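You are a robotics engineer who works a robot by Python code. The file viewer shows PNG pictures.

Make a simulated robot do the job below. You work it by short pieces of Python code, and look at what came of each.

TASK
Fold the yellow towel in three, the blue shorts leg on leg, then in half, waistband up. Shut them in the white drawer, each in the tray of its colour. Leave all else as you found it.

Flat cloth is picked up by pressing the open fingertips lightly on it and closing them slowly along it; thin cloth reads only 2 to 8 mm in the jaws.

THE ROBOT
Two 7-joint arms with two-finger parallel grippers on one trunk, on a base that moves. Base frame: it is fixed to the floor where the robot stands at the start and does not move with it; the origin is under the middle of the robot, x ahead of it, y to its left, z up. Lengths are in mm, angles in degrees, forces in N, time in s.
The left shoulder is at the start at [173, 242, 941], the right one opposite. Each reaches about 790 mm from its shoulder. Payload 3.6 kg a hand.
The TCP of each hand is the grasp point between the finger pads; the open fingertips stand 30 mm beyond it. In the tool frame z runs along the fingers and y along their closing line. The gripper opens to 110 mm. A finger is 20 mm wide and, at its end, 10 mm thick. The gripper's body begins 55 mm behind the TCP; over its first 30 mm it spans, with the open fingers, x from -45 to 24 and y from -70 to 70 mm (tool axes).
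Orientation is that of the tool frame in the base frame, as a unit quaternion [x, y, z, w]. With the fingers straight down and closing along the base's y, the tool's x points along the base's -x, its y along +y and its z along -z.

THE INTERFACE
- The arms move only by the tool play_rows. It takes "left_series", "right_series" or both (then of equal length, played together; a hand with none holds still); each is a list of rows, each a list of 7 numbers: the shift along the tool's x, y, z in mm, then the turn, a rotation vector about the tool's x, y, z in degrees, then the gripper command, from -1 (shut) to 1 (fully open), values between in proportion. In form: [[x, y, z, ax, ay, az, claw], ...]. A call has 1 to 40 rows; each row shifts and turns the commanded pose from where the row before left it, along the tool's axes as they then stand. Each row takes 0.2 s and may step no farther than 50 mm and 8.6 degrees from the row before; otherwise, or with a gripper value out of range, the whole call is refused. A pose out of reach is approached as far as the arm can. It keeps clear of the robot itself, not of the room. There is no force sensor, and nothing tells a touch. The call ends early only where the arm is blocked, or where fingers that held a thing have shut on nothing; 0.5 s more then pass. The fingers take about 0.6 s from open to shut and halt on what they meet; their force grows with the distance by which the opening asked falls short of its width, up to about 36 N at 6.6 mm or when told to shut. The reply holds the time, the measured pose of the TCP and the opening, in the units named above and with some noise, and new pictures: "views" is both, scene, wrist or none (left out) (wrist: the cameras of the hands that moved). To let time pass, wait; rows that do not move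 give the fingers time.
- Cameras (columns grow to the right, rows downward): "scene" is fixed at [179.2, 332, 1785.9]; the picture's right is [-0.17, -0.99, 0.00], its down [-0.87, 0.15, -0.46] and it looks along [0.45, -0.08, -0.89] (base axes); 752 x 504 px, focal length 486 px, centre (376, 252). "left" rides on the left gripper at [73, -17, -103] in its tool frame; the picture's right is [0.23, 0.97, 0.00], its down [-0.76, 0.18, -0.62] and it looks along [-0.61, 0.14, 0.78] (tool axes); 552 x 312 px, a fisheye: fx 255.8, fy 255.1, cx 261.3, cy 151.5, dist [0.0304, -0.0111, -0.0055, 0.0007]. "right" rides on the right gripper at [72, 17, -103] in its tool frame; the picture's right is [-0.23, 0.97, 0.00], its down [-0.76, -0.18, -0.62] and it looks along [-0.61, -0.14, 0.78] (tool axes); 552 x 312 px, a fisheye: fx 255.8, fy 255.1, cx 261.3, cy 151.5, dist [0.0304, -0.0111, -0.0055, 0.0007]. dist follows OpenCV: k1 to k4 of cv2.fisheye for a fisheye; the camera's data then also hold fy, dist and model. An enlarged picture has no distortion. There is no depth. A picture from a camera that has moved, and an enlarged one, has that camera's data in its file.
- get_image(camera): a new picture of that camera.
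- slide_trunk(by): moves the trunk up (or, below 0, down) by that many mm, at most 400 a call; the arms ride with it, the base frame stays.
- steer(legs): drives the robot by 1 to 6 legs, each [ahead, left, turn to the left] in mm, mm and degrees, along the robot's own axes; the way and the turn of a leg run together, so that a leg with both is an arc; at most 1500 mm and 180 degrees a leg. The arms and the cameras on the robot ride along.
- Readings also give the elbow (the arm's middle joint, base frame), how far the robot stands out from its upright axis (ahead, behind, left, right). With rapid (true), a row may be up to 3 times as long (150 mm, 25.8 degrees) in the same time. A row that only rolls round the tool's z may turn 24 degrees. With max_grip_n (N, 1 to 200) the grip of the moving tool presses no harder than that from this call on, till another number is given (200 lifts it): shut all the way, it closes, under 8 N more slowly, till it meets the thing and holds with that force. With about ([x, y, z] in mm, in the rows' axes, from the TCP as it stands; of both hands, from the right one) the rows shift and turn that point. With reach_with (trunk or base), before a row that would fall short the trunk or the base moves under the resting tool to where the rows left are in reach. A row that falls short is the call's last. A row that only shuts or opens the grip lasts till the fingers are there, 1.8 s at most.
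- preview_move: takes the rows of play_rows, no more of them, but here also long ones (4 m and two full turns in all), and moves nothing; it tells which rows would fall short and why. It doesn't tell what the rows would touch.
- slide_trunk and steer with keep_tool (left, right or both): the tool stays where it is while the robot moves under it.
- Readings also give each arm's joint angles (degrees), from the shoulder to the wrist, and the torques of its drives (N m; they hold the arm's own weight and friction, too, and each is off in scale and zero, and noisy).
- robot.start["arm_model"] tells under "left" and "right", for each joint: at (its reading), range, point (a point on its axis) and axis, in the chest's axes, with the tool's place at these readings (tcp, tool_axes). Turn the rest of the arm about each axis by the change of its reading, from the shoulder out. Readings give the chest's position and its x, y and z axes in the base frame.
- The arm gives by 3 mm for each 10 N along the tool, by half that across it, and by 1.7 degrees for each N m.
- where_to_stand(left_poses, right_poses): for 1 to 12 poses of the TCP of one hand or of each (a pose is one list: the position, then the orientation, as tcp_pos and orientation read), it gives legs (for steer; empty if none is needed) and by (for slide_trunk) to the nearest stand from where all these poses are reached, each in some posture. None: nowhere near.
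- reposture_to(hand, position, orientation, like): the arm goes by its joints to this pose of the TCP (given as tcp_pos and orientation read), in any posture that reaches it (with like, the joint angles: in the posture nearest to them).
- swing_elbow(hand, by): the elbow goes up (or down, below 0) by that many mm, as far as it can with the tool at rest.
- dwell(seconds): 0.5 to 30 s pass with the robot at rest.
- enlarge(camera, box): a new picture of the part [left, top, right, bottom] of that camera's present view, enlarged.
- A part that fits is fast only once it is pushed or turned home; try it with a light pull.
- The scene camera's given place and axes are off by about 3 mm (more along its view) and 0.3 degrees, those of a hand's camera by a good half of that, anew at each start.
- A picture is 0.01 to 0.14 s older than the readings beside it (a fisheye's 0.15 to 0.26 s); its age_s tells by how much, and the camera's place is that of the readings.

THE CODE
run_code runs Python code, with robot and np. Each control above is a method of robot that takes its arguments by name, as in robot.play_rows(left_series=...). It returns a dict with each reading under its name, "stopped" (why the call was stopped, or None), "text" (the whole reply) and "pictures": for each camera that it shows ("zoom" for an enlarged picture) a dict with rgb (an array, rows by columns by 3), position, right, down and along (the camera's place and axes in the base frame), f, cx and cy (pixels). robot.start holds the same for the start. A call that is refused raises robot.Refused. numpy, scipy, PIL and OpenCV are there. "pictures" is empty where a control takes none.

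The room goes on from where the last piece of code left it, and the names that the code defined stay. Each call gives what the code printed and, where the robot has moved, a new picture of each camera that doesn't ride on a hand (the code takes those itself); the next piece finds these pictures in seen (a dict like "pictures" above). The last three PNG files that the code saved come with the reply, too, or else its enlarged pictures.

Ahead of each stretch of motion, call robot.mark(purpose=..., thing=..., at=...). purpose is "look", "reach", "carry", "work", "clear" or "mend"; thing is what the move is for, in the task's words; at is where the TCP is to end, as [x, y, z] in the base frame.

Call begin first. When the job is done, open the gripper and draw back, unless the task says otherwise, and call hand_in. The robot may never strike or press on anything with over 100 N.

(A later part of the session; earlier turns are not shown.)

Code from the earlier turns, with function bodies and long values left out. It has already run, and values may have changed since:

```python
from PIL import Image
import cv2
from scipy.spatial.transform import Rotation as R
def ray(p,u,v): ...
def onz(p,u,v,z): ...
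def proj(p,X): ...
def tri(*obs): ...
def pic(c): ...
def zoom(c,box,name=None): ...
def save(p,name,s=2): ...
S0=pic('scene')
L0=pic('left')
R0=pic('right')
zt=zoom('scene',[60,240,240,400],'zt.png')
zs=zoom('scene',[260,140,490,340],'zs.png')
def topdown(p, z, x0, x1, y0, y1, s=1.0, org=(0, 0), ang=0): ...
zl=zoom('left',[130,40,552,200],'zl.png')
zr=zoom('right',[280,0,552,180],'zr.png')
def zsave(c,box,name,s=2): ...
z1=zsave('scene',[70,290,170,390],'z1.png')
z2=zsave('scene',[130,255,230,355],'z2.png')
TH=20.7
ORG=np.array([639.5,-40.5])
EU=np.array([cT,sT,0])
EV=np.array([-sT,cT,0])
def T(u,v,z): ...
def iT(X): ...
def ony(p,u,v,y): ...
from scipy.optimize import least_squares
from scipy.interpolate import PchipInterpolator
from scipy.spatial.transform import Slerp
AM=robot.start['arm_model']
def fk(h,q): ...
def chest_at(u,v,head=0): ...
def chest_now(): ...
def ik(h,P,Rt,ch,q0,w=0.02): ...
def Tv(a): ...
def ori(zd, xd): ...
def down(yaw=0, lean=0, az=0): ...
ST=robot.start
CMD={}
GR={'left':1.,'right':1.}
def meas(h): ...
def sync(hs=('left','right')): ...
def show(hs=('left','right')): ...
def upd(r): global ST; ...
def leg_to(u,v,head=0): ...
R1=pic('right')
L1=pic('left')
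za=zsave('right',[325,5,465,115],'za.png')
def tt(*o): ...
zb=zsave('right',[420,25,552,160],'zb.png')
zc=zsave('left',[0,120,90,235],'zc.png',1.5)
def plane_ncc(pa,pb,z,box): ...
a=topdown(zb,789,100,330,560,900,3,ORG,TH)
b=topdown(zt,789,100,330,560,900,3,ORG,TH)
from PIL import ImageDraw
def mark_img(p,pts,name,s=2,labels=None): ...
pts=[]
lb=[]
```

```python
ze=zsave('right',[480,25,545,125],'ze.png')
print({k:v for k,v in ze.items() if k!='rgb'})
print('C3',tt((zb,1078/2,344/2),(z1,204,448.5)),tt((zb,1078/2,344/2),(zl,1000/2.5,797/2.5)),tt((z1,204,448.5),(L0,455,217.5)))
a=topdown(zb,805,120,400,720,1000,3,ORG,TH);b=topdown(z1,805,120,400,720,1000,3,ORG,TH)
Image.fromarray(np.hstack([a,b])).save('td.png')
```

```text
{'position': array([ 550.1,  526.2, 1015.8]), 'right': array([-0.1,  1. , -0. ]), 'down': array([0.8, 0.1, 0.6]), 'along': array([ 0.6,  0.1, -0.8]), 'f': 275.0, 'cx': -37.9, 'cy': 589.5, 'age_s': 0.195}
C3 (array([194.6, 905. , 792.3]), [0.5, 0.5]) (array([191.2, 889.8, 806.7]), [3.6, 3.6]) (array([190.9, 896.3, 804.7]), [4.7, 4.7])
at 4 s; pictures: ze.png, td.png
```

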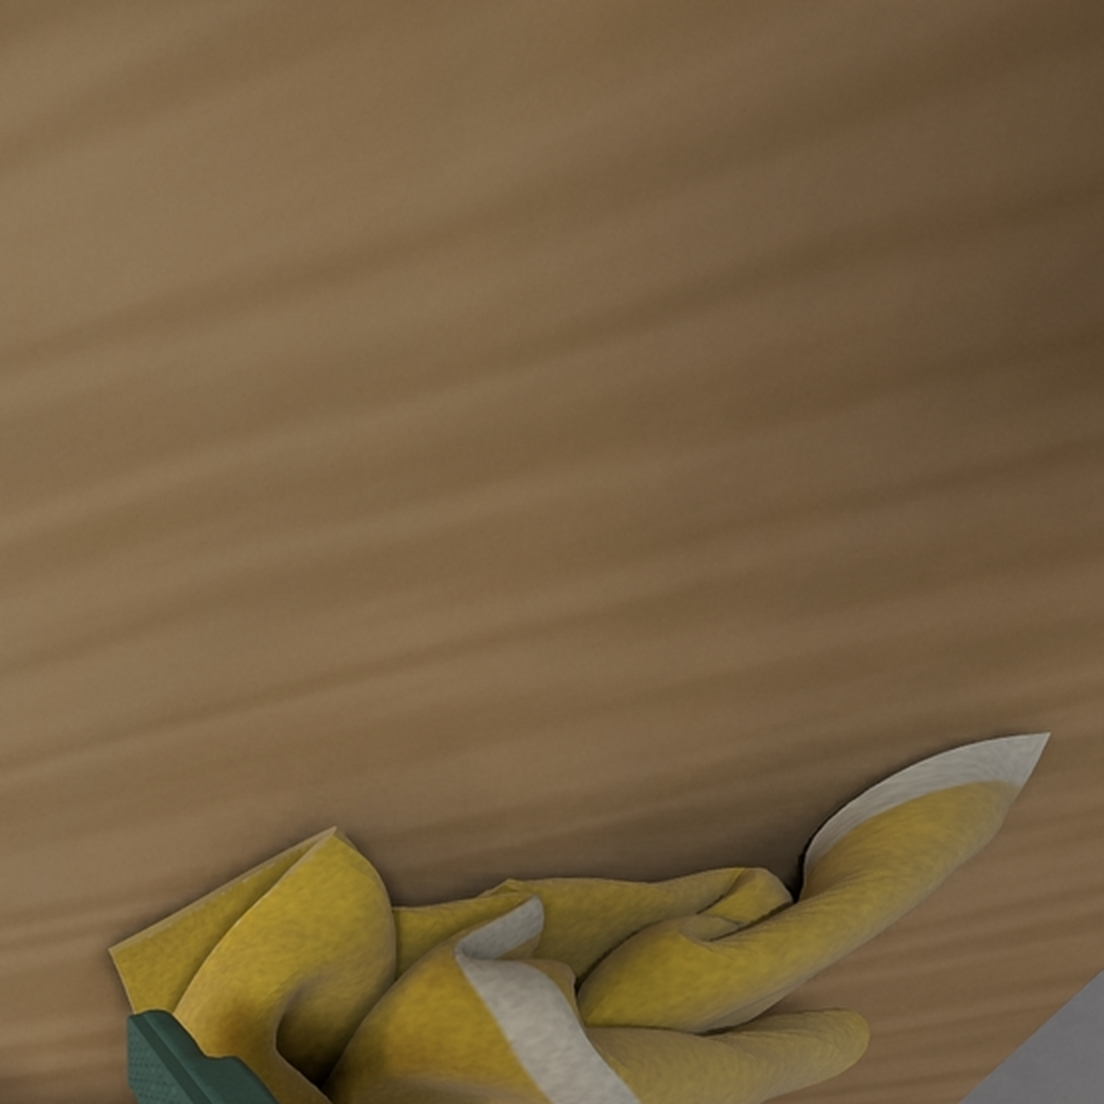

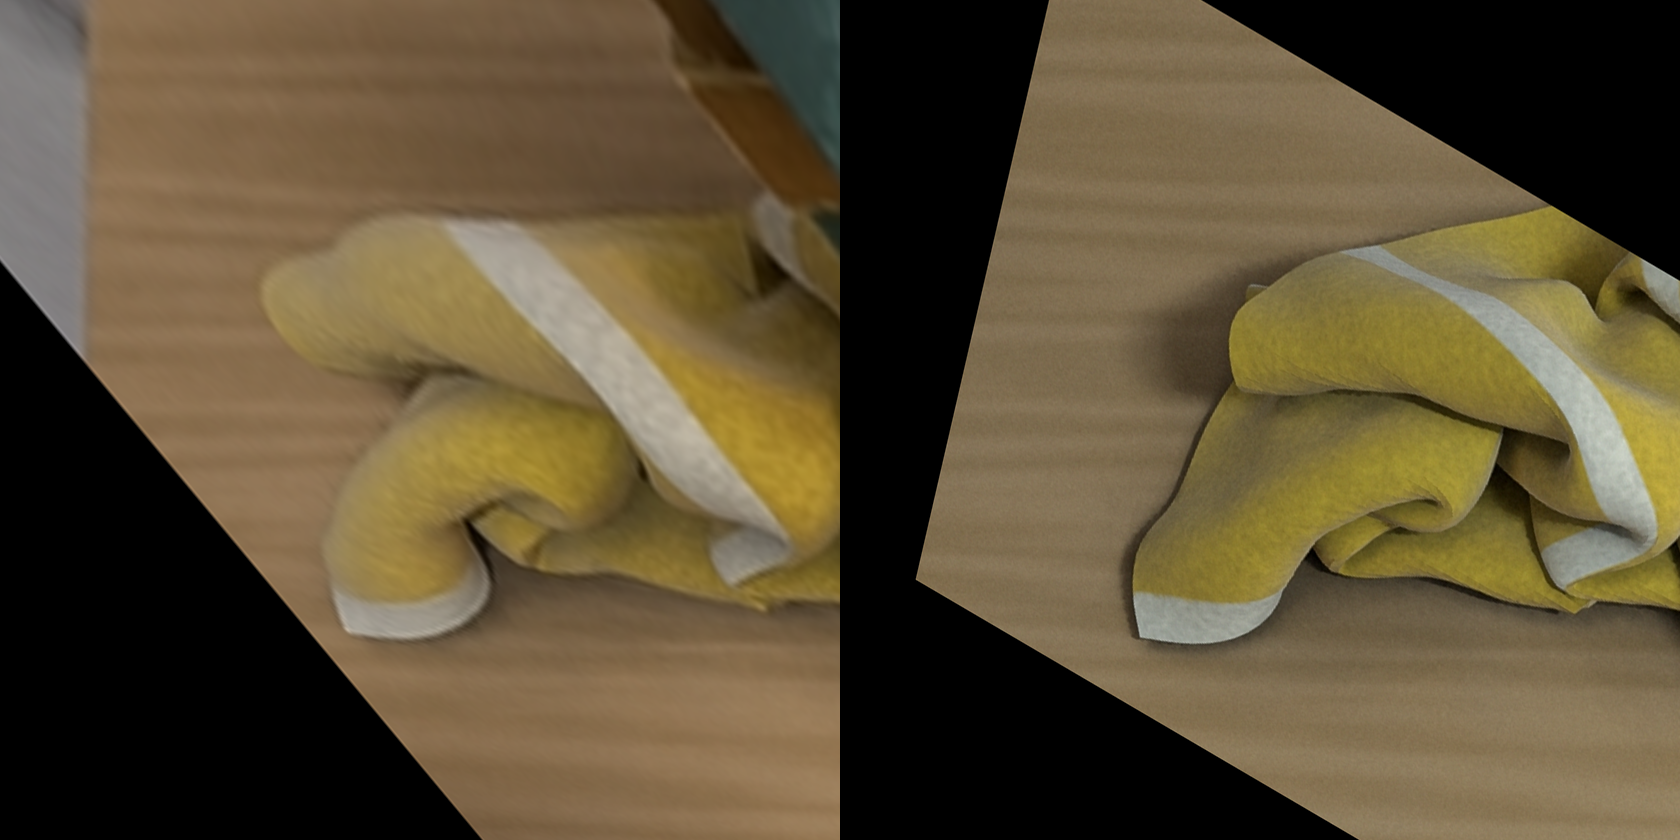

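```python
from scipy.spatial.transform import RotationSpline
def g_of(w): return float(np.clip(w/55.-1,-1,1))
def plan(left=None,right=None,step=40,ang=7.5,nmin=2,ease=True):
    W={h:[(CMD[h][0],CMD[h][1],GR[h])]+[(np.array(p,float),r,g) for p,r,g in w] for h,w in (('left',left),('right',right)) if w}
    K=max(len(w) for w in W.values());assert all(len(w)==K for w in W.values())
    seg=[max(max(np.linalg.norm(w[i+1][0]-w[i][0])/step,np.degrees((w[i][1].inv()*w[i+1][1]).magnitude())/ang,0.3) for w in W.values()) for i in range(K-1)]
    s=np.r_[0,np.cumsum(seg)];n=max(nmin,int(np.ceil(s[-1]))+(1 if ease else 0))
    while True:
        wts=np.ones(n)
        if ease and n>=3: wts[0]=wts[-1]=0.5
        t=np.cumsum(wts)/wts.sum()*s[-1];t[-1]=s[-1];out={};ok=True;poses={}
        for h,w in W.items():
            P=PchipInterpolator(s,np.array([iT(x[0]) for x in w]))(t);P=[T(*x) for x in P]
            Rr=Slerp(s,R.concatenate([x[1] for x in w]))(np.clip(t,0,s[-1]));G=np.interp(t,s,[x[2] for x in w])
            p,r=CMD[h];rows=[]
            for i in range(n):
                d=r.inv().apply(P[i]-p);a=np.degrees((r.inv()*Rr[i]).as_rotvec())
                if np.linalg.norm(d)>min(49,step*1.25) or np.linalg.norm(a)>8.5: ok=False
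                rows.append([*map(float,d),*map(float,a),float(G[i])]);p,r=P[i],Rr[i]
            out[h+'_series']=rows;poses[h]=[(P[i],Rr[i],float(G[i])) for i in range(n)]
        if ok: return out,poses
        n+=1
def preview(**k):
    o,_=plan(**k);print(len(next(iter(o.values()))),'rows');print(robot.preview_move(**o)['text'])
def go(left=None,right=None,quiet=False,extra={},**k):
    o,poses=plan(left,right,**k);n=len(next(iter(o.values())))
    for i in range(0,n,40):
        r=upd(robot.play_rows(**{a:b[i:i+40] for a,b in o.items()},**extra))
        for h in poses:
            x=poses[h][min(i+39,n-1)];CMD[h]=(x[0],x[1]);GR[h]=x[2]
        if r['stopped']:
            print('STOPPED',r['text']);sync(list(poses));break
    if not quiet: print(n,'rows');show(list(poses))
    return r
for yaw in (-90,90):
    preview(left=[(T(200,878,900),down(yaw),g_of(48))])
    preview(left=[(T(200,878,900),down(yaw),g_of(48)),(T(200,878,832),down(yaw),g_of(48)),(T(200,850,1000),down(yaw,20,-90),-1),(T(220,760,1380),down(yaw,90,-90),-1)],step=45,ang=8.4)
```

```text
14 rows
every row is in reach
31 rows
left hand would fall short: row 19, 20, 21, 22, 23, 24, 25, 26, 27, 28, 29 (row 19: joint 5 at its end (1 is at the shoulder); short by 18.0 mm and 2.0 degrees; another posture of the arm reaches the last pose; with reach_with the robot looks for a place from which the rows are in reach)
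13 rows
every row is in reach
31 rows
left hand would fall short: row 19, 20, 21, 22, 23, 24, 25, 26, 27, 28 (row 19: joint 5 at its end (1 is at the shoulder); short by 18.0 mm and 2.0 degrees; another posture of the arm reaches the last pose; with reach_with the robot looks for a place from which the rows are in reach)
at 4 s; pictures: scene
```

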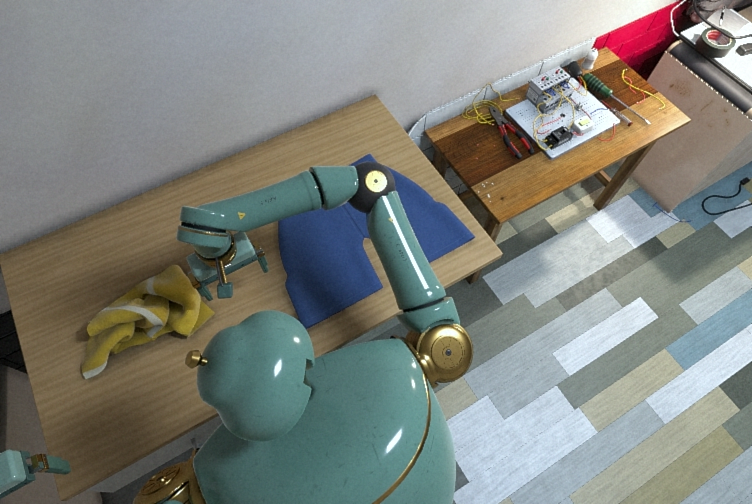

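```python
def ikn(h,P,Rt,ch,q0,pref=None,wp=0.05):
    cp,cR=ch;Pl=cR.T@(P-cp);Rl=cR.T@Rt.as_matrix();rg=np.array(AM[h]['range']);mid=rg.mean(1);hw=(rg[:,1]-rg[:,0])/2
    q0=np.clip(q0,rg[:,0]+1.1,rg[:,1]-1.1)
    def f(q):
        p,Rm,_=fk(h,q)
        return np.r_[p-Pl,300*R.from_matrix(Rm@Rl.T).as_rotvec(),0.01*(q-q0),1.0*((q-mid)/hw)**4]
    s=least_squares(f,q0,bounds=(rg[:,0]+1,rg[:,1]-1),max_nfev=80)
    return s.x,float(np.linalg.norm(s.fun[:6])),cp+cR@fk(h,s.x)[2][3]
def follow(h,wps,q,ch=None,sub=3):
    ch=ch or chest_now();prev=None
    for P,Rt in wps:
        if prev is not None:
            for t in np.arange(1,sub)/sub:
                q,e,el=ikn(h,prev[0]*(1-t)+P*t,Slerp([0,1],R.concatenate([prev[1],Rt]))(t),ch,q)
        q,e,el=ikn(h,P,Rt,ch,q);prev=(P,Rt);print(h,iT(P),q.round(0),round(e,1),'elbow',iT(el).round(0))
    return q
qn=np.array([100,40,60,90,104,-115,40.])
for yaw in (-90,90):
    follow('left',[(T(200,878,930),down(yaw)),(T(200,878,832),down(yaw)),(T(200,850,1000),down(yaw,20,-90)),(T(220,760,1380),down(yaw,90,-90)),(T(150,820,1300),down(yaw,60,-45)),(T(470,820,950),down(yaw,30,0)),(T(220,820,850),down(yaw))],qn+np.array([0,0,0,0,0,0,yaw+45]))
```

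```text
left [200. 878. 930.] [ 147.   66.  -96.  107.  163. -139.    7.] 0.0 elbow [ -14. 1045. 1020.]
left [200. 878. 832.] [ 131.   71.  -92.  115.  142. -122.   -3.] 0.0 elbow [ -22. 1058.  974.]
left [ 200.  850. 1000.] [ 158.   67. -103.  103.  163. -117.   -9.] 40.6 elbow [ -33. 1048. 1037.]
left [ 220.  760. 1380.] [ 153.   16.    7.   24.  143. -137.   26.] 0.0 elbow [  71.  863. 1147.]
left [ 150.  820. 1300.] [ 157.   46.  -42.   74.  161. -139.   18.] 0.0 elbow [  11.  983. 1110.]
left [470. 820. 950.] [ 122.   31.  -64.   59.  102. -110.  -31.] 0.0 elbow [132. 910. 986.]
left [220. 820. 850.] [ 132.   60.  -92.  113.  145. -122.    5.] 0.0 elbow [  25. 1029.  992.]
left [200. 878. 930.] [ 169.   62. -124.  107.  158. -122.  171.] 0.8 elbow [ -35. 1037. 1066.]
left [200. 878. 832.] [ 147.   70. -111.  115.  140. -114.  171.] 0.0 elbow [ -28. 1056. 1001.]
left [ 200.  850. 1000.] [ 159.   67. -104.  103.  163. -116.  171.] 40.6 elbow [ -34. 1048. 1038.]
left [ 220.  760. 1380.] [142.  32. -38.  52. 163. -90. 171.] 86.8 elbow [  89.  921. 1085.]
left [ 150.  820. 1300.] [ 169.   55.  -71.   75.  160. -113.  171.] 30.5 elbow [ -35. 1012. 1109.]
left [470. 820. 950.] [131.  33. -84.  59. 111. -99. 146.] 0.0 elbow [ 120.  918. 1018.]
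left [220. 820. 850.] [ 156.   56. -122.  113.  143. -103.  171.] 0.0 elbow [  10. 1019. 1054.]
at 4 s; pictures: none, as the robot has not moved
```

```python
qn=np.array([130,40,-88,100,-104,115,-130.])
for yaw in (-90,90):
    follow('left',[(T(200,878,930),down(yaw)),(T(200,878,832),down(yaw)),(T(200,850,1000),down(yaw,20,-90)),(T(220,760,1380),down(yaw,90,-90)),(T(150,820,1300),down(yaw,60,-45)),(T(470,820,950),down(yaw,30,0)),(T(220,820,850),down(yaw)),(T(50,820,830),down(yaw))],qn+np.array([0,0,0,0,0,0,0 if yaw<0 else 100]))
    print()
follow('right',[(T(200,560,930),down(-90)),(T(200,600,1050),down(-90,90,90)),(T(150,540,1300),down(-90,60,45)),(T(470,540,950),down(-90,30,0)),(T(220,540,850),down(-90)),(T(50,540,830),down(-90))],np.array(ST['right_joint angles'])+[0,0,0,0,0,0,90])
```

```text
left [200. 878. 930.] [ 169.   34. -146.  143. -120.   63. -171.] 253.7 elbow [  32.  932. 1143.]
left [200. 878. 832.] [ 165.   32. -146.  143. -119.   63. -171.] 207.9 elbow [  47.  925. 1134.]
left [ 200.  850. 1000.] [ 169.   53. -123.  143. -107.   62. -171.] 277.6 elbow [ -12. 1008. 1097.]
left [ 220.  760. 1380.] [ 129.   38.  -21.   95.  -90.   69. -171.] 168.9 elbow [  92.  957. 1027.]
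left [ 150.  820. 1300.] [ 169.   66.  -77.  128. -111.   64. -171.] 239.2 elbow [ -61. 1045. 1069.]
left [470. 820. 950.] [ 159.   32. -146.  100. -139.   36. -171.] 180.2 elbow [  68.  925. 1111.]
left [220. 820. 850.] [ 169.   29. -146.  143. -115.   56. -171.] 185.8 elbow [  39.  912. 1152.]
left [ 50. 820. 830.] [ 166.   17. -146.  143.  -99.   50. -171.] 175.1 elbow [  64.  851. 1159.]

left [200. 878. 930.] [ 149.   66.  -98.  107. -121.  137.  -98.] 0.0 elbow [ -16. 1045. 1024.]
left [200. 878. 832.] [ 131.   71.  -93.  115. -122.  122.  -87.] 0.0 elbow [ -22. 1058.  975.]
left [ 200.  850. 1000.] [ 144.   64.  -82.   96. -108.  138.  -98.] 0.0 elbow [  -8. 1041. 1021.]
left [ 220.  760. 1380.] [156.  25. -42.  24. -84. 121. -73.] 0.0 elbow [  58.  888. 1148.]
left [ 150.  820. 1300.] [ 160.   48.  -48.   74. -119.  134.  -86.] 0.0 elbow [   0.  990. 1112.]
left [470. 820. 950.] [ 133.   33.  -89.   59. -125.   96.  -93.] 0.0 elbow [ 117.  918. 1026.]
left [220. 820. 850.] [ 134.   60.  -95.  113. -118.  120.  -78.] 0.0 elbow [  24. 1029.  998.]
left [ 50. 820. 830.] [ 114.   78.  -65.  143. -117.  131.  -70.] 25.8 elbow [ -55. 1072.  950.]

right [200. 560. 930.] [ 141.    7.  -88.   88. -104.  118.  -47.] 0.0 elbow [ 138.  280. 1079.]
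right [ 200.  600. 1050.] [ 96.  21. -45. 113. -97.  49. -20.] 0.0 elbow [145. 197. 861.]
right [ 150.  540. 1300.] [ 162.   14.  -52.   77. -122.  112.  -45.] 0.0 elbow [  57.  236. 1175.]
right [470. 540. 950.] [ 135.  -16.  -94.   18. -121.   96.  -84.] 0.1 elbow [ 133.  403. 1035.]
right [220. 540. 850.] [ 133.   11.  -92.   94. -108.  109.  -43.] 0.0 elbow [ 155.  258. 1032.]
right [ 50. 540. 830.] [ 131.    9.  -85.  126. -106.  105.   -6.] 0.0 elbow [ 157.  271. 1028.]
at 4 s; pictures: none, as the robot has not moved
```

```python
for tgt in [T(200,878,930),T(200,878,1000)]:
  q1,e,el=ikn('left',tgt,down(90),chest_now(),np.array([149,66,-98,107,-121,137,-98.]));print(q1,e)
  q0=np.array(ST['left_joint angles']);cp,cR=chest_now()
  for t in np.linspace(0,1,11):
    p,Rm,pts=fk('left',q0+(q1-q0)*t);z=(cR@Rm)[:,2]
    print(round(t,1),iT(cp+cR@p).round(0),np.array([z@EU,z@EV,z[2]]),'wrist',iT(cp+cR@pts[5]).round(0),'el',iT(cp+cR@pts[3]).round(0))
```

```text
[ 147.6   65.7  -96.1  107.1 -122.8  138.5  -99.2] 0.0043059566896445816
0.0 [ 15. 986. 922.] [ 0. -0. -1.] wrist [  14.  987. 1111.] el [-270.  958. 1160.]
0.1 [  85. 1048.  924.] [ 0.4  0.2 -0.9] wrist [   5. 1018. 1094.] el [-283.  993. 1116.]
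0.2 [ 154. 1083.  958.] [ 0.8  0.2 -0.6] wrist [   8. 1040. 1072.] el [-281. 1023. 1070.]
0.3 [ 206. 1076. 1011.] [ 1.   0.1 -0.2] wrist [  22. 1052. 1050.] el [-267. 1048. 1027.]
0.4 [ 232. 1024. 1059.] [ 1.  -0.2  0.1] wrist [  46. 1054. 1034.] el [-240. 1067.  991.]
0.5 [ 229.  944. 1078.] [ 0.8 -0.5  0.3] wrist [  77. 1045. 1025.] el [-204. 1079.  965.]
0.6 [ 207.  865. 1054.] [ 0.5 -0.8  0.1] wrist [ 110. 1026. 1027.] el [-163. 1085.  951.]
0.7 [185. 817. 999.] [ 0.2 -1.  -0.2] wrist [ 142.  998. 1039.] el [-119. 1084.  950.]
0.8 [178. 814. 942.] [ 0.  -0.8 -0.6] wrist [ 170.  962. 1060.] el [ -78. 1077.  963.]
0.9 [186. 843. 915.] [-0.  -0.4 -0.9] wrist [ 189.  922. 1088.] el [ -42. 1064.  987.]
1.0 [200. 878. 930.] [ 0. -0. -1.] wrist [ 200.  878. 1120.] el [ -15. 1045. 1021.]
[ 160.2   59.7 -102.2   97.6 -124.5  149.1 -110.4] 0.009920414292001124
0.0 [ 15. 986. 922.] [ 0. -0. -1.] wrist [  14.  987. 1111.] el [-270.  958. 1160.]
0.1 [  89. 1052.  929.] [ 0.5  0.1 -0.9] wrist [   3. 1024. 1096.] el [-285.  996. 1111.]
0.2 [ 159. 1091.  970.] [ 0.8  0.2 -0.5] wrist [   6. 1050. 1074.] el [-283. 1028. 1060.]
0.3 [ 210. 1087. 1030.] [ 1.   0.1 -0.1] wrist [  23. 1066. 1053.] el [-264. 1053. 1015.]
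0.4 [ 233. 1036. 1084.] [ 1.  -0.2  0.2] wrist [  51. 1068. 1039.] el [-232. 1071.  978.]
0.5 [ 229.  953. 1105.] [ 0.7 -0.6  0.4] wrist [  87. 1059. 1036.] el [-190. 1082.  956.]
0.6 [ 210.  872. 1083.] [ 0.4 -0.9  0.2] wrist [ 125. 1038. 1046.] el [-144. 1085.  949.]
0.7 [ 192.  824. 1031.] [ 0.2 -1.  -0.2] wrist [ 159. 1007. 1069.] el [ -98. 1081.  958.]
0.8 [188. 822. 982.] [ 0.  -0.8 -0.6] wrist [ 184.  968. 1103.] el [ -58. 1070.  983.]
0.9 [195. 850. 970.] [-0.  -0.4 -0.9] wrist [ 198.  924. 1145.] el [ -29. 1052. 1020.]
1.0 [ 200.  878. 1000.] [ 0. -0. -1.] wrist [ 200.  878. 1190.] el [ -14. 1028. 1065.]
at 4 s; pictures: none, as the robot has not moved
```

```python
P=T(200,878,935);Rt=down(90)
q1,e,el=ikn('left',P,Rt,chest_now(),np.array([149,66,-98,107,-121,137,-98.]))
robot.mark(purpose='reach',thing='yellow towel',at=T(200,878,832).tolist())
r=upd(robot.reposture_to(hand='left',position=P.tolist(),orientation=Rt.as_quat().tolist(),like=q1.tolist()))
CMD['left']=(P,Rt);show()
L2=pic('left');save(L2,'l.png')
uv=proj(L2,T(195,880,805))[0];print(uv)
zf=zsave('left',[int(uv[0]-70),int(max(0,uv[1]-70)),int(uv[0]+70),int(uv[1]+70)],'zf.png')
```

```text
left tcp [200.7 877.7 933.6] err [ 0.7 -0.3 -1.4] 0.3 z [-0.0, -0.0, -1.0] x [-0.0, -1.0, 0.0] w 110.0
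    q [147.9, 65.4, -96.0, 106.5, -122.9, 139.2, -99.9] elbow [ -14.2 1044.  1023.9] tau [11.52, -5.23, 6.0, -1.49, -0.1, 0.08, -0.03]
right tcp [189.7 544.5 911. ] err [ 0.2  0.  -0.6] 0.0 z [-0.0, -0.01, -1.0] x [-1.0, -0.0, 0.0] w 110.0
    q [139.7, 10.5, -88.7, 94.6, -103.7, 115.2, -132.9] elbow [ 140.1  261.8 1071.9] tau [17.27, 1.85, 6.64, -1.54, 0.21, 0.36, 0.0]
t 9.8 robot [-315.1  529.9] 0.3 chest [-162.3  530.3  950.3] stopped None
[265.9  61.5]
at 10 s; pictures: scene, l.png, zf.png
```

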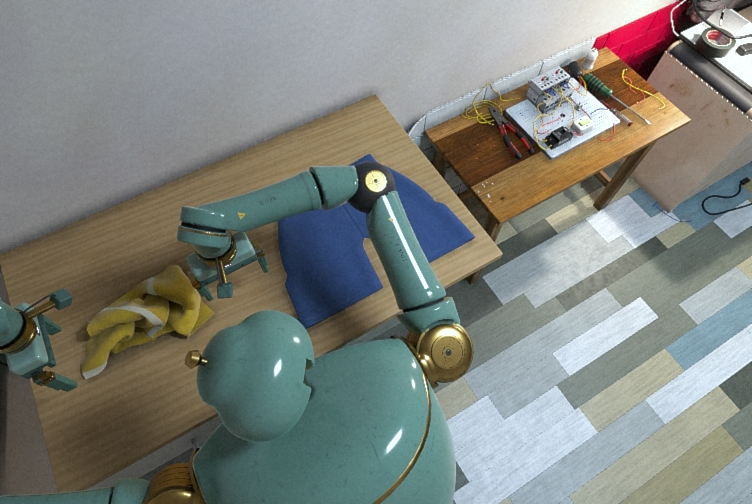

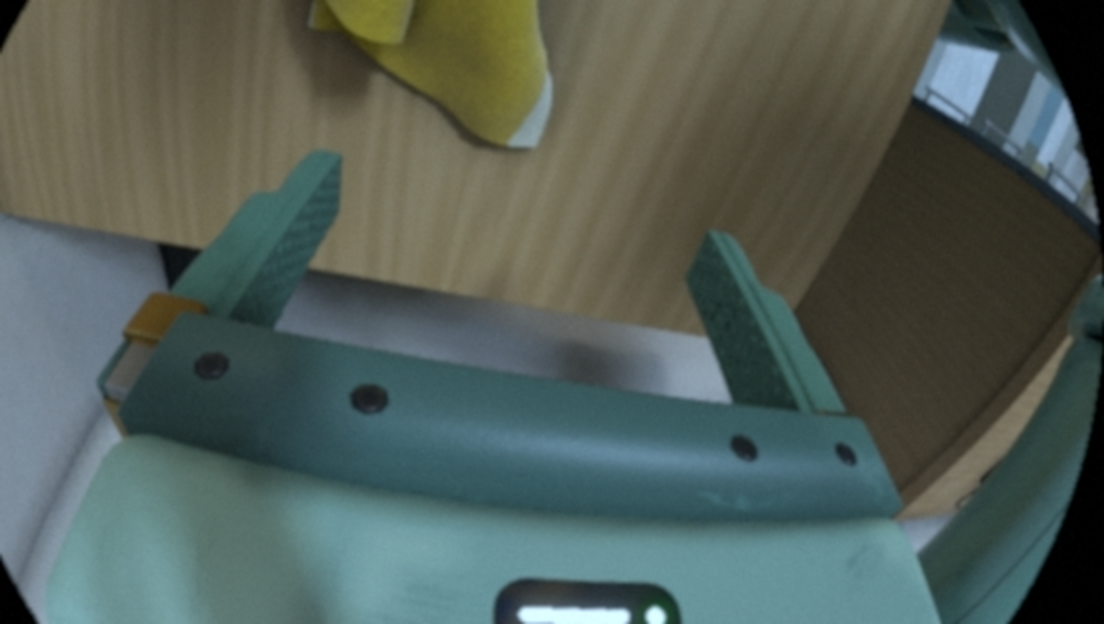

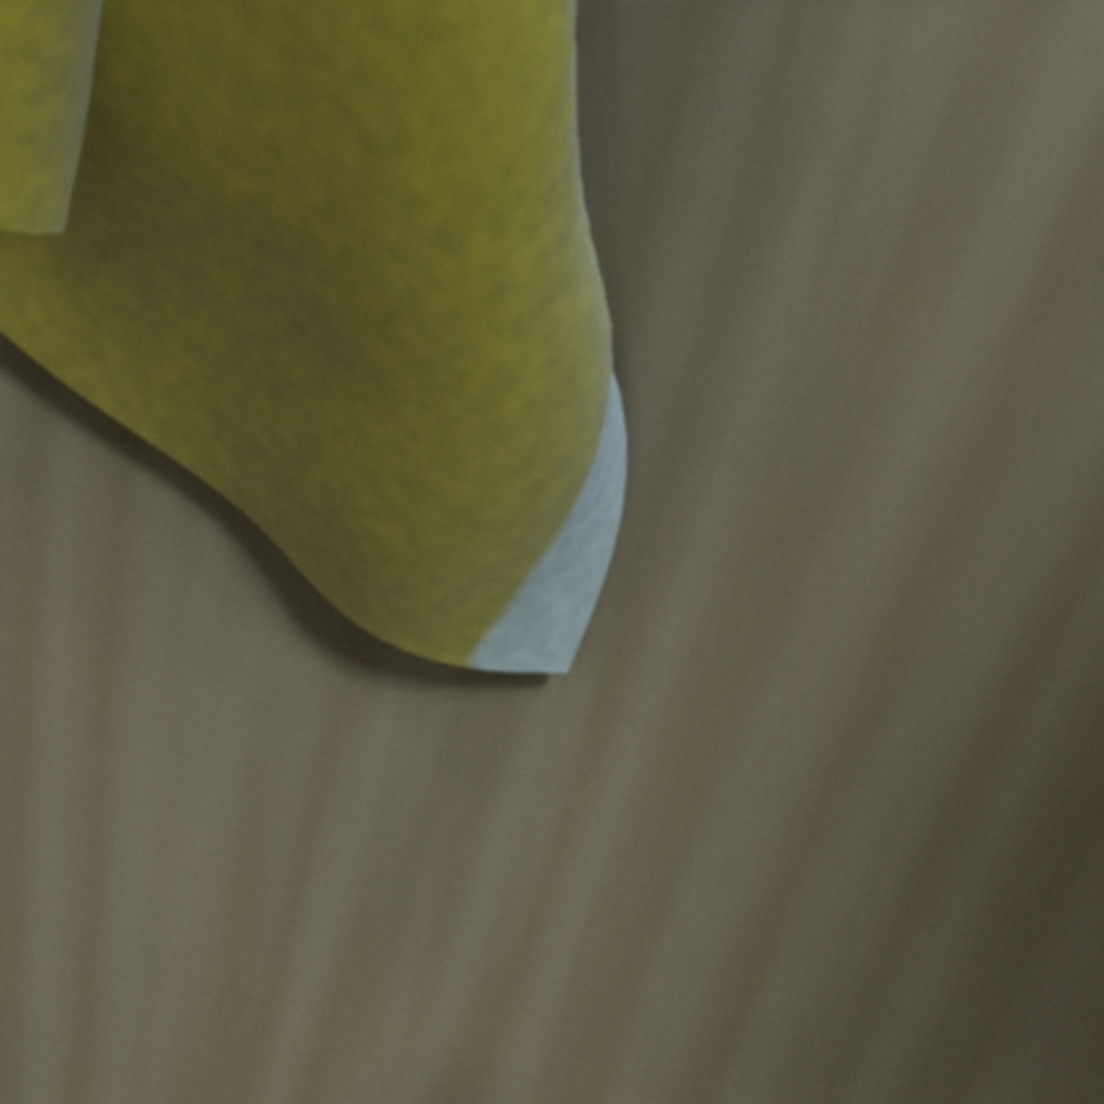

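```python
print('C3 L2-R',tt((zf,568/2,672/2),(ze,1050/2,733/2)))
print('C3 L2-L0',tt((zf,568/2,672/2),(zl,1000/2.5,797/2.5)))
print('C3 L2-S',tt((zf,568/2,672/2),(z1,204,448.5)))
zg=zsave('left',[135,0,225,50],'zg.png')
zh=zsave('left',[60,0,480,100],'zh.png',2.5)
a=topdown(zh,805,120,400,600,1000,3,ORG,TH);Image.fromarray(a).save('td.png')
```

```text
C3 L2-R (array([190.6, 892.3, 801.1]), [0.9, 0.9])
C3 L2-L0 (array([190.4, 890. , 810.2]), [0.8, 0.8])
C3 L2-S (array([189.3, 897.1, 800.8]), [4.1, 4.1])
at 10 s; pictures: zg.png, zh.png, td.png
```

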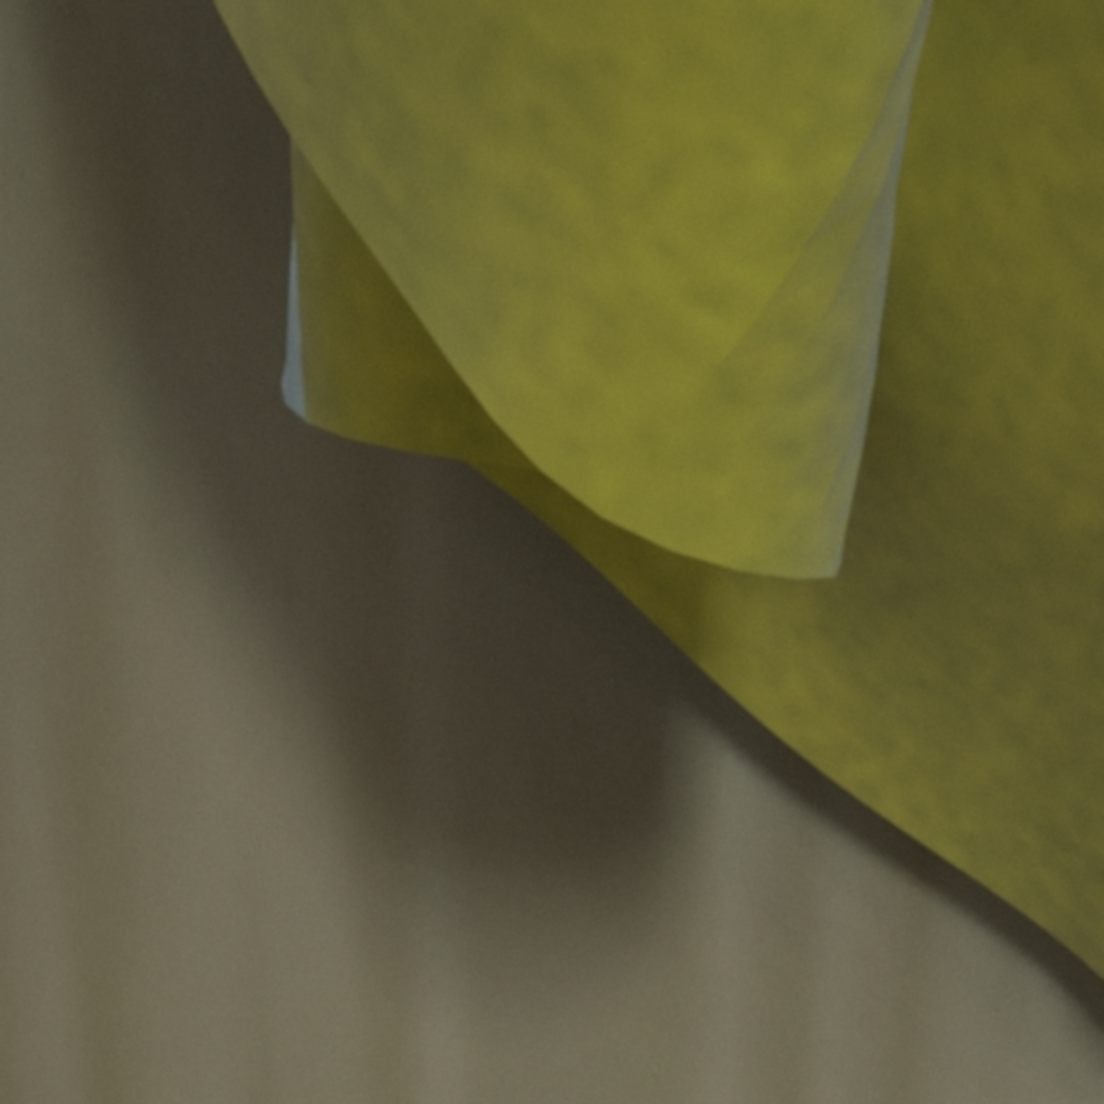

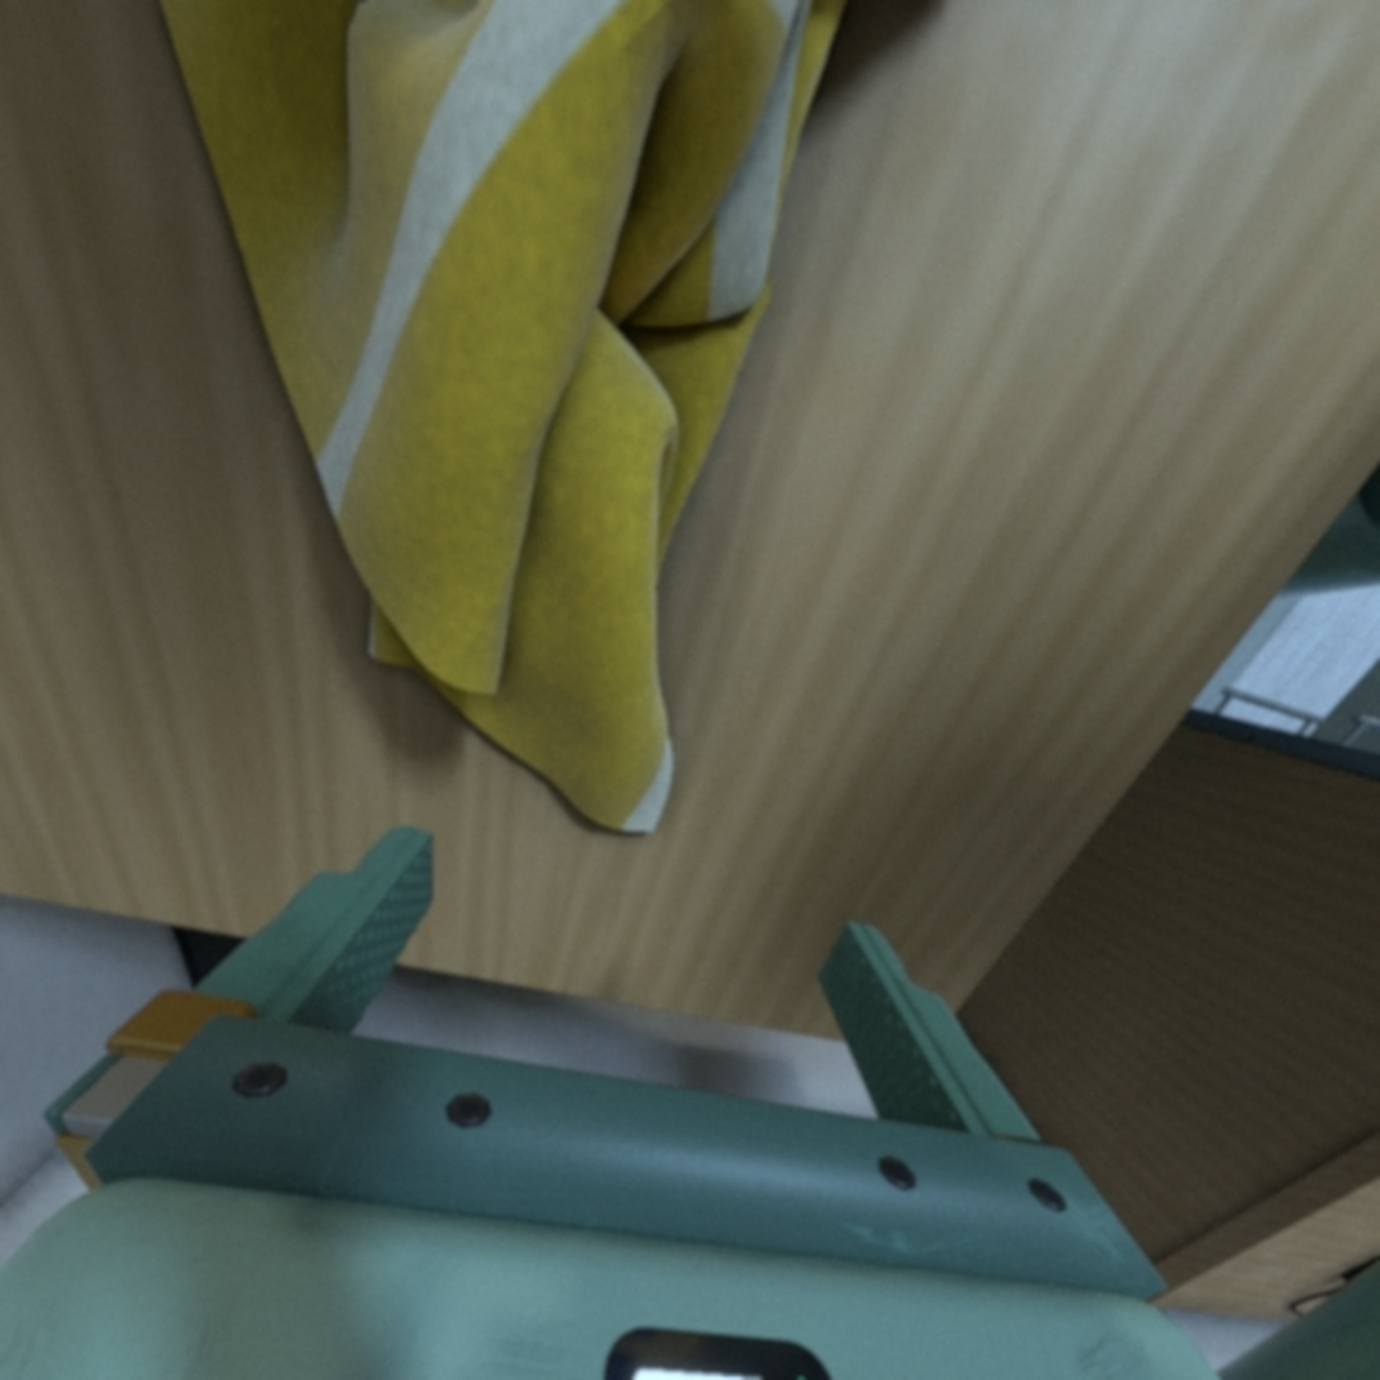

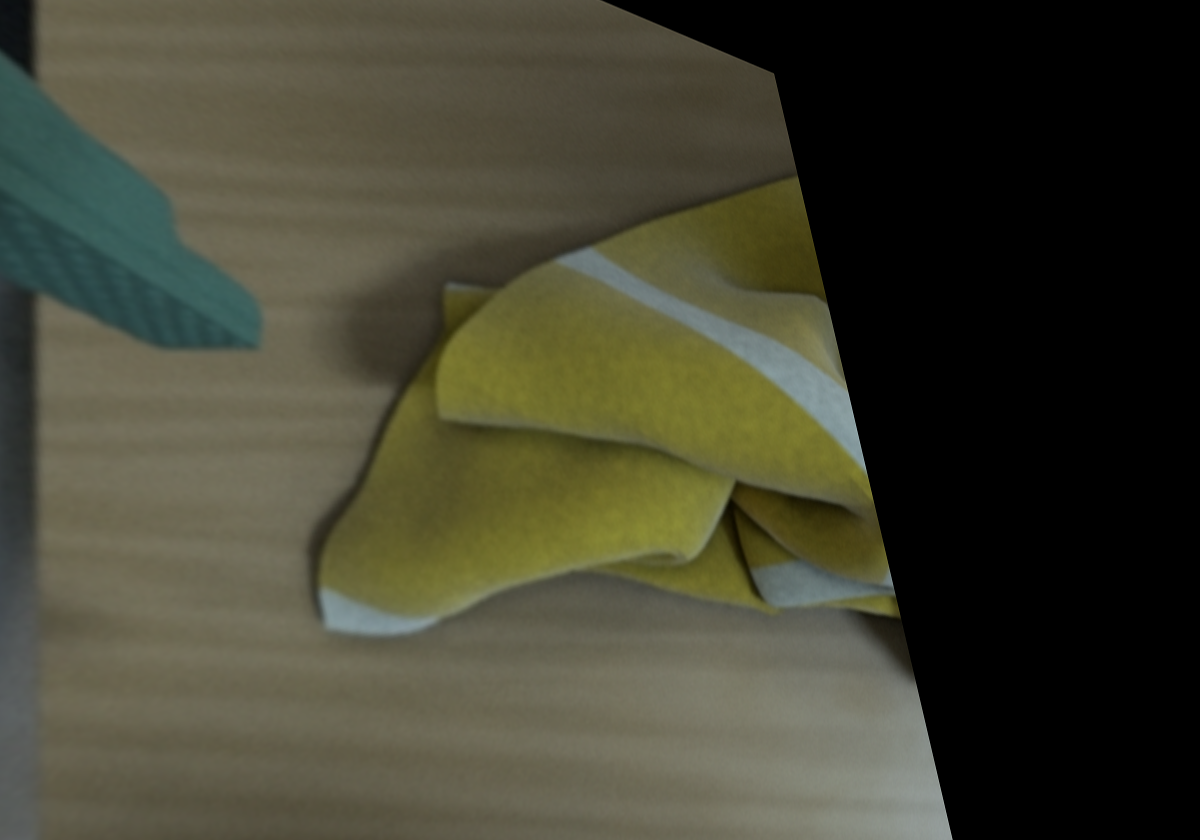

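```python
robot.mark(purpose='reach',thing='yellow towel',at=T(197,634,832).tolist())
go(right=[(T(197,634,885),down(-127),g_of(32))])
R2=pic('right');save(R2,'r.png')
uv=proj(R2,T(197,634,805))[0];print(uv)
zi=zsave('right',[int(uv[0]-80),int(max(0,uv[1]-80)),int(uv[0]+80),int(uv[1]+80)],'zi.png')
```

```text
18 rows
right tcp [196.3 633.5 885. ] err [-0.7 -0.5  0. ] 0.4 z [-0.01, 0.0, -1.0] x [0.6, 0.8, -0.0] w 31.0
    q [130.5, -6.2, -82.1, 78.1, -118.8, 122.9, -8.8] elbow [ 152.   352.7 1023.9] tau [17.8, 2.15, 6.85, 0.25, 0.09, 0.33, 0.04]
t 14.7 robot [-315.   529.9] 0.3 chest [-162.   530.4  948.7] stopped None
[262.5  76.2]
at 15 s; pictures: scene, r.png, zi.png
```

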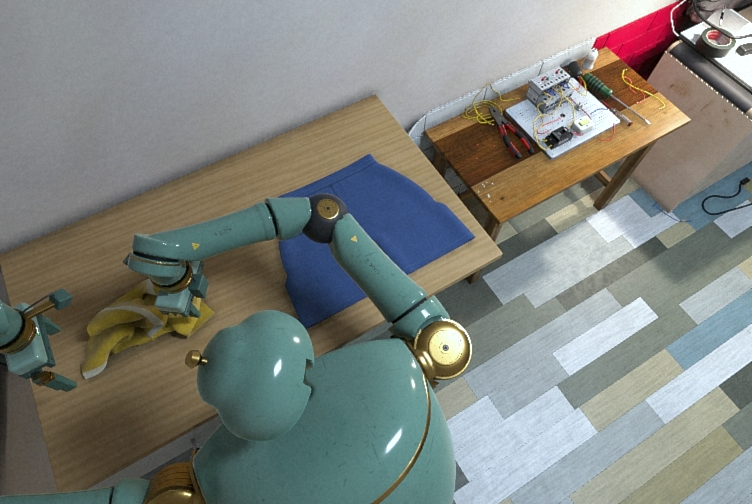

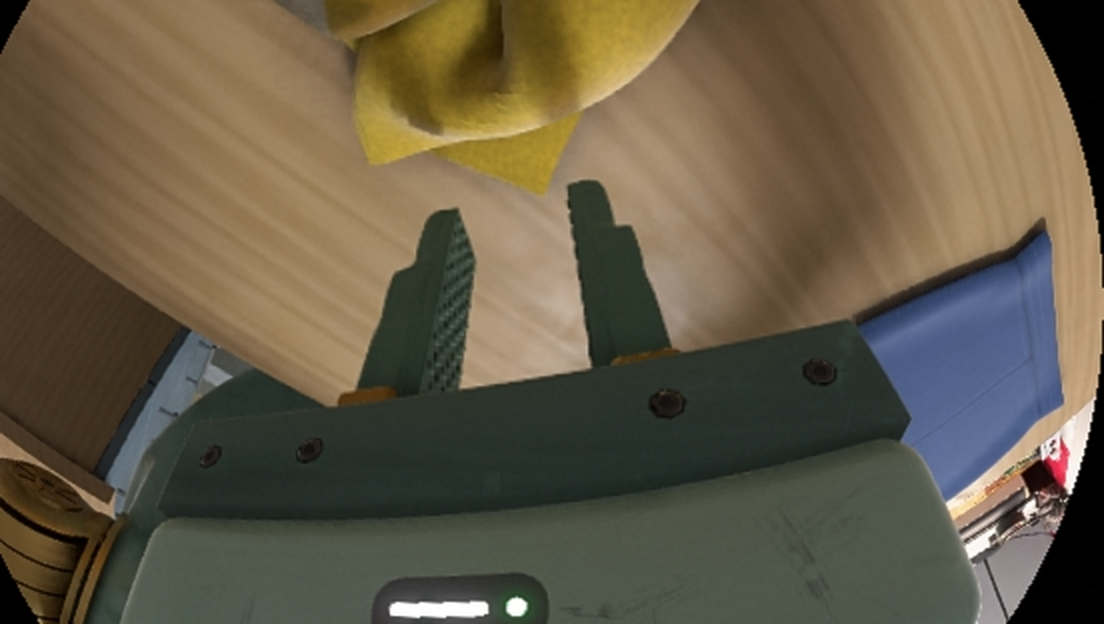

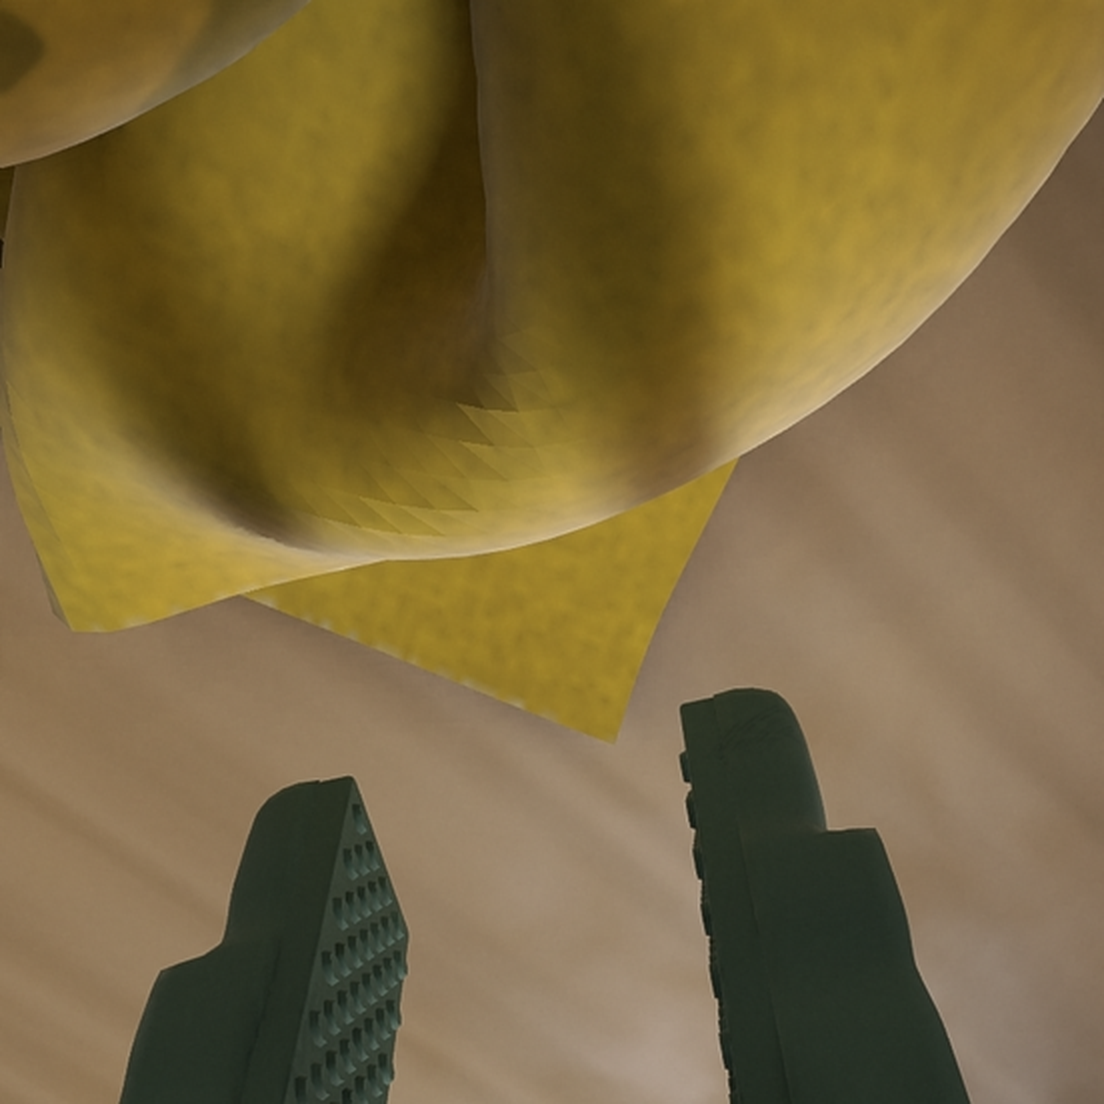

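```python
print('C1',tt((za,97/2,650/2),(zi,616/2,742/2)))
print('F',tt((za,590/2,381/2),(zi,72/2,630/2)))
p,r=meas('right');w=ST['right_gripper_width']
def tips(h,P=None,Rt=None,w=None):
    p,r=meas(h)
    if P is not None: p,r=P,Rt
    w=ST[h+'_gripper_width'] if w is None else w
    return [p+r.apply([x,s*(w/2+t),30]) for s in (-1,1) for x,t in ((10,0),(-10,0),(-10,10),(10,10))]
mark_img(zi,tips('right')+tips('right',T(197,634,833),down(-127)),'m.png')
for z in (803,808,813):
    print(z,[iT(onz(zi,u/2,v/2,z))[:2] for u,v in [(616,742),(245,596),(738,458),(500,555)]])
```

```text
C1 (array([189. , 614.5, 805.7]), [1.5, 1.5])
F (array([163.6, 678.1, 819.4]), [1.0, 1.0])
803 [array([187. , 614.8]), array([172.1, 664. ]), array([224.1, 628.2]), array([196.9, 642.6])]
808 [array([188.8, 616.6]), array([174.3, 664.5]), array([224.9, 629.6]), array([198.4, 643.6])]
813 [array([190.6, 618.3]), array([176.5, 664.9]), array([225.7, 631. ]), array([199.9, 644.7])]
at 15 s; pictures: m.png
```

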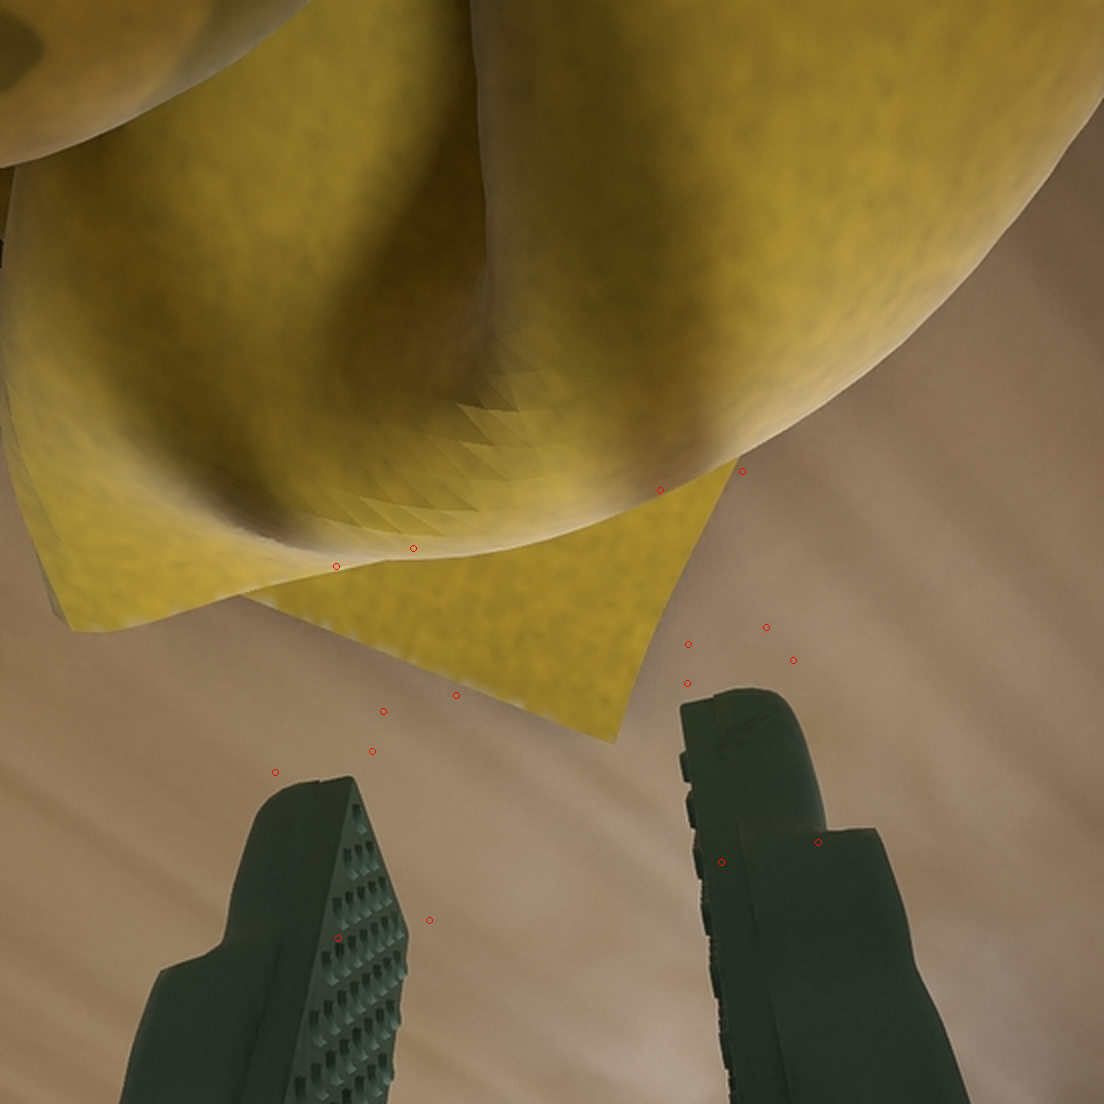

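```python
def jac(h):
    q=np.array(ST[h+'_joint angles']);cp,cR=chest_now();p0,R0_,_=fk(h,q);J=np.zeros((3,7))
    for i in range(7):
        d=q.copy();d[i]+=0.01;J[:,i]=cR@(fk(h,d)[0]-p0)/np.radians(0.01)/1000
    return J
def fz(h,t0):
    J=jac(h)[2];dt=np.array(ST[h+'_joint torques'])-t0
    return float(-(J@dt)/(J@J))
go(right=[(T(196.5,633,839),down(-127),GR['right'])],step=25)
t0=np.array(ST['right_joint torques']);e0=ST['right_tcp_pos'][2]-839
for z in (835,832,829,826):
    go(right=[(T(196.5,633,z),down(-127),GR['right'])],nmin=1,ease=False,quiet=True)
    lag=ST['right_tcp_pos'][2]-z-e0;f=fz('right',t0)
    print(z,ST['right_tcp_pos'][2],round(lag,1),round(f,1),ST['right_joint torques'],ST['t'])
    if lag>1.3 or f>6: break
zi2=zsave('right',[190,20,340,170],'zi.png')
```

```text
3 rows
right tcp [195.8 633.1 839.1] err [-0.7  0.1  0.1] 0.4 z [-0.01, 0.0, -1.0] x [0.6, 0.8, -0.0] w 31.0
    q [125.0, -5.4, -84.2, 81.8, -121.0, 118.5, -4.6] elbow [159.6 347.7 995.1] tau [17.2, 1.31, 6.93, 0.06, 0.03, 0.31, -0.01]
t 15.6 robot [-315.   529.9] 0.3 chest [-162.   530.4  948.7] stopped None
835 835.6 0.5 -0.5 [17.45, 1.51, 7.04, 0.67, 0.01, 0.22, 0.03] 16.1
832 833.1 1.0 1.3 [16.63, 1.39, 6.69, 0.62, 0.04, 0.21, 0.06] 16.8
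829 831.5 2.4 5.3 [15.04, 1.3, 5.62, 0.02, 0.06, 0.06, -0.02] 17.2
at 17 s; pictures: scene, zi.png
```

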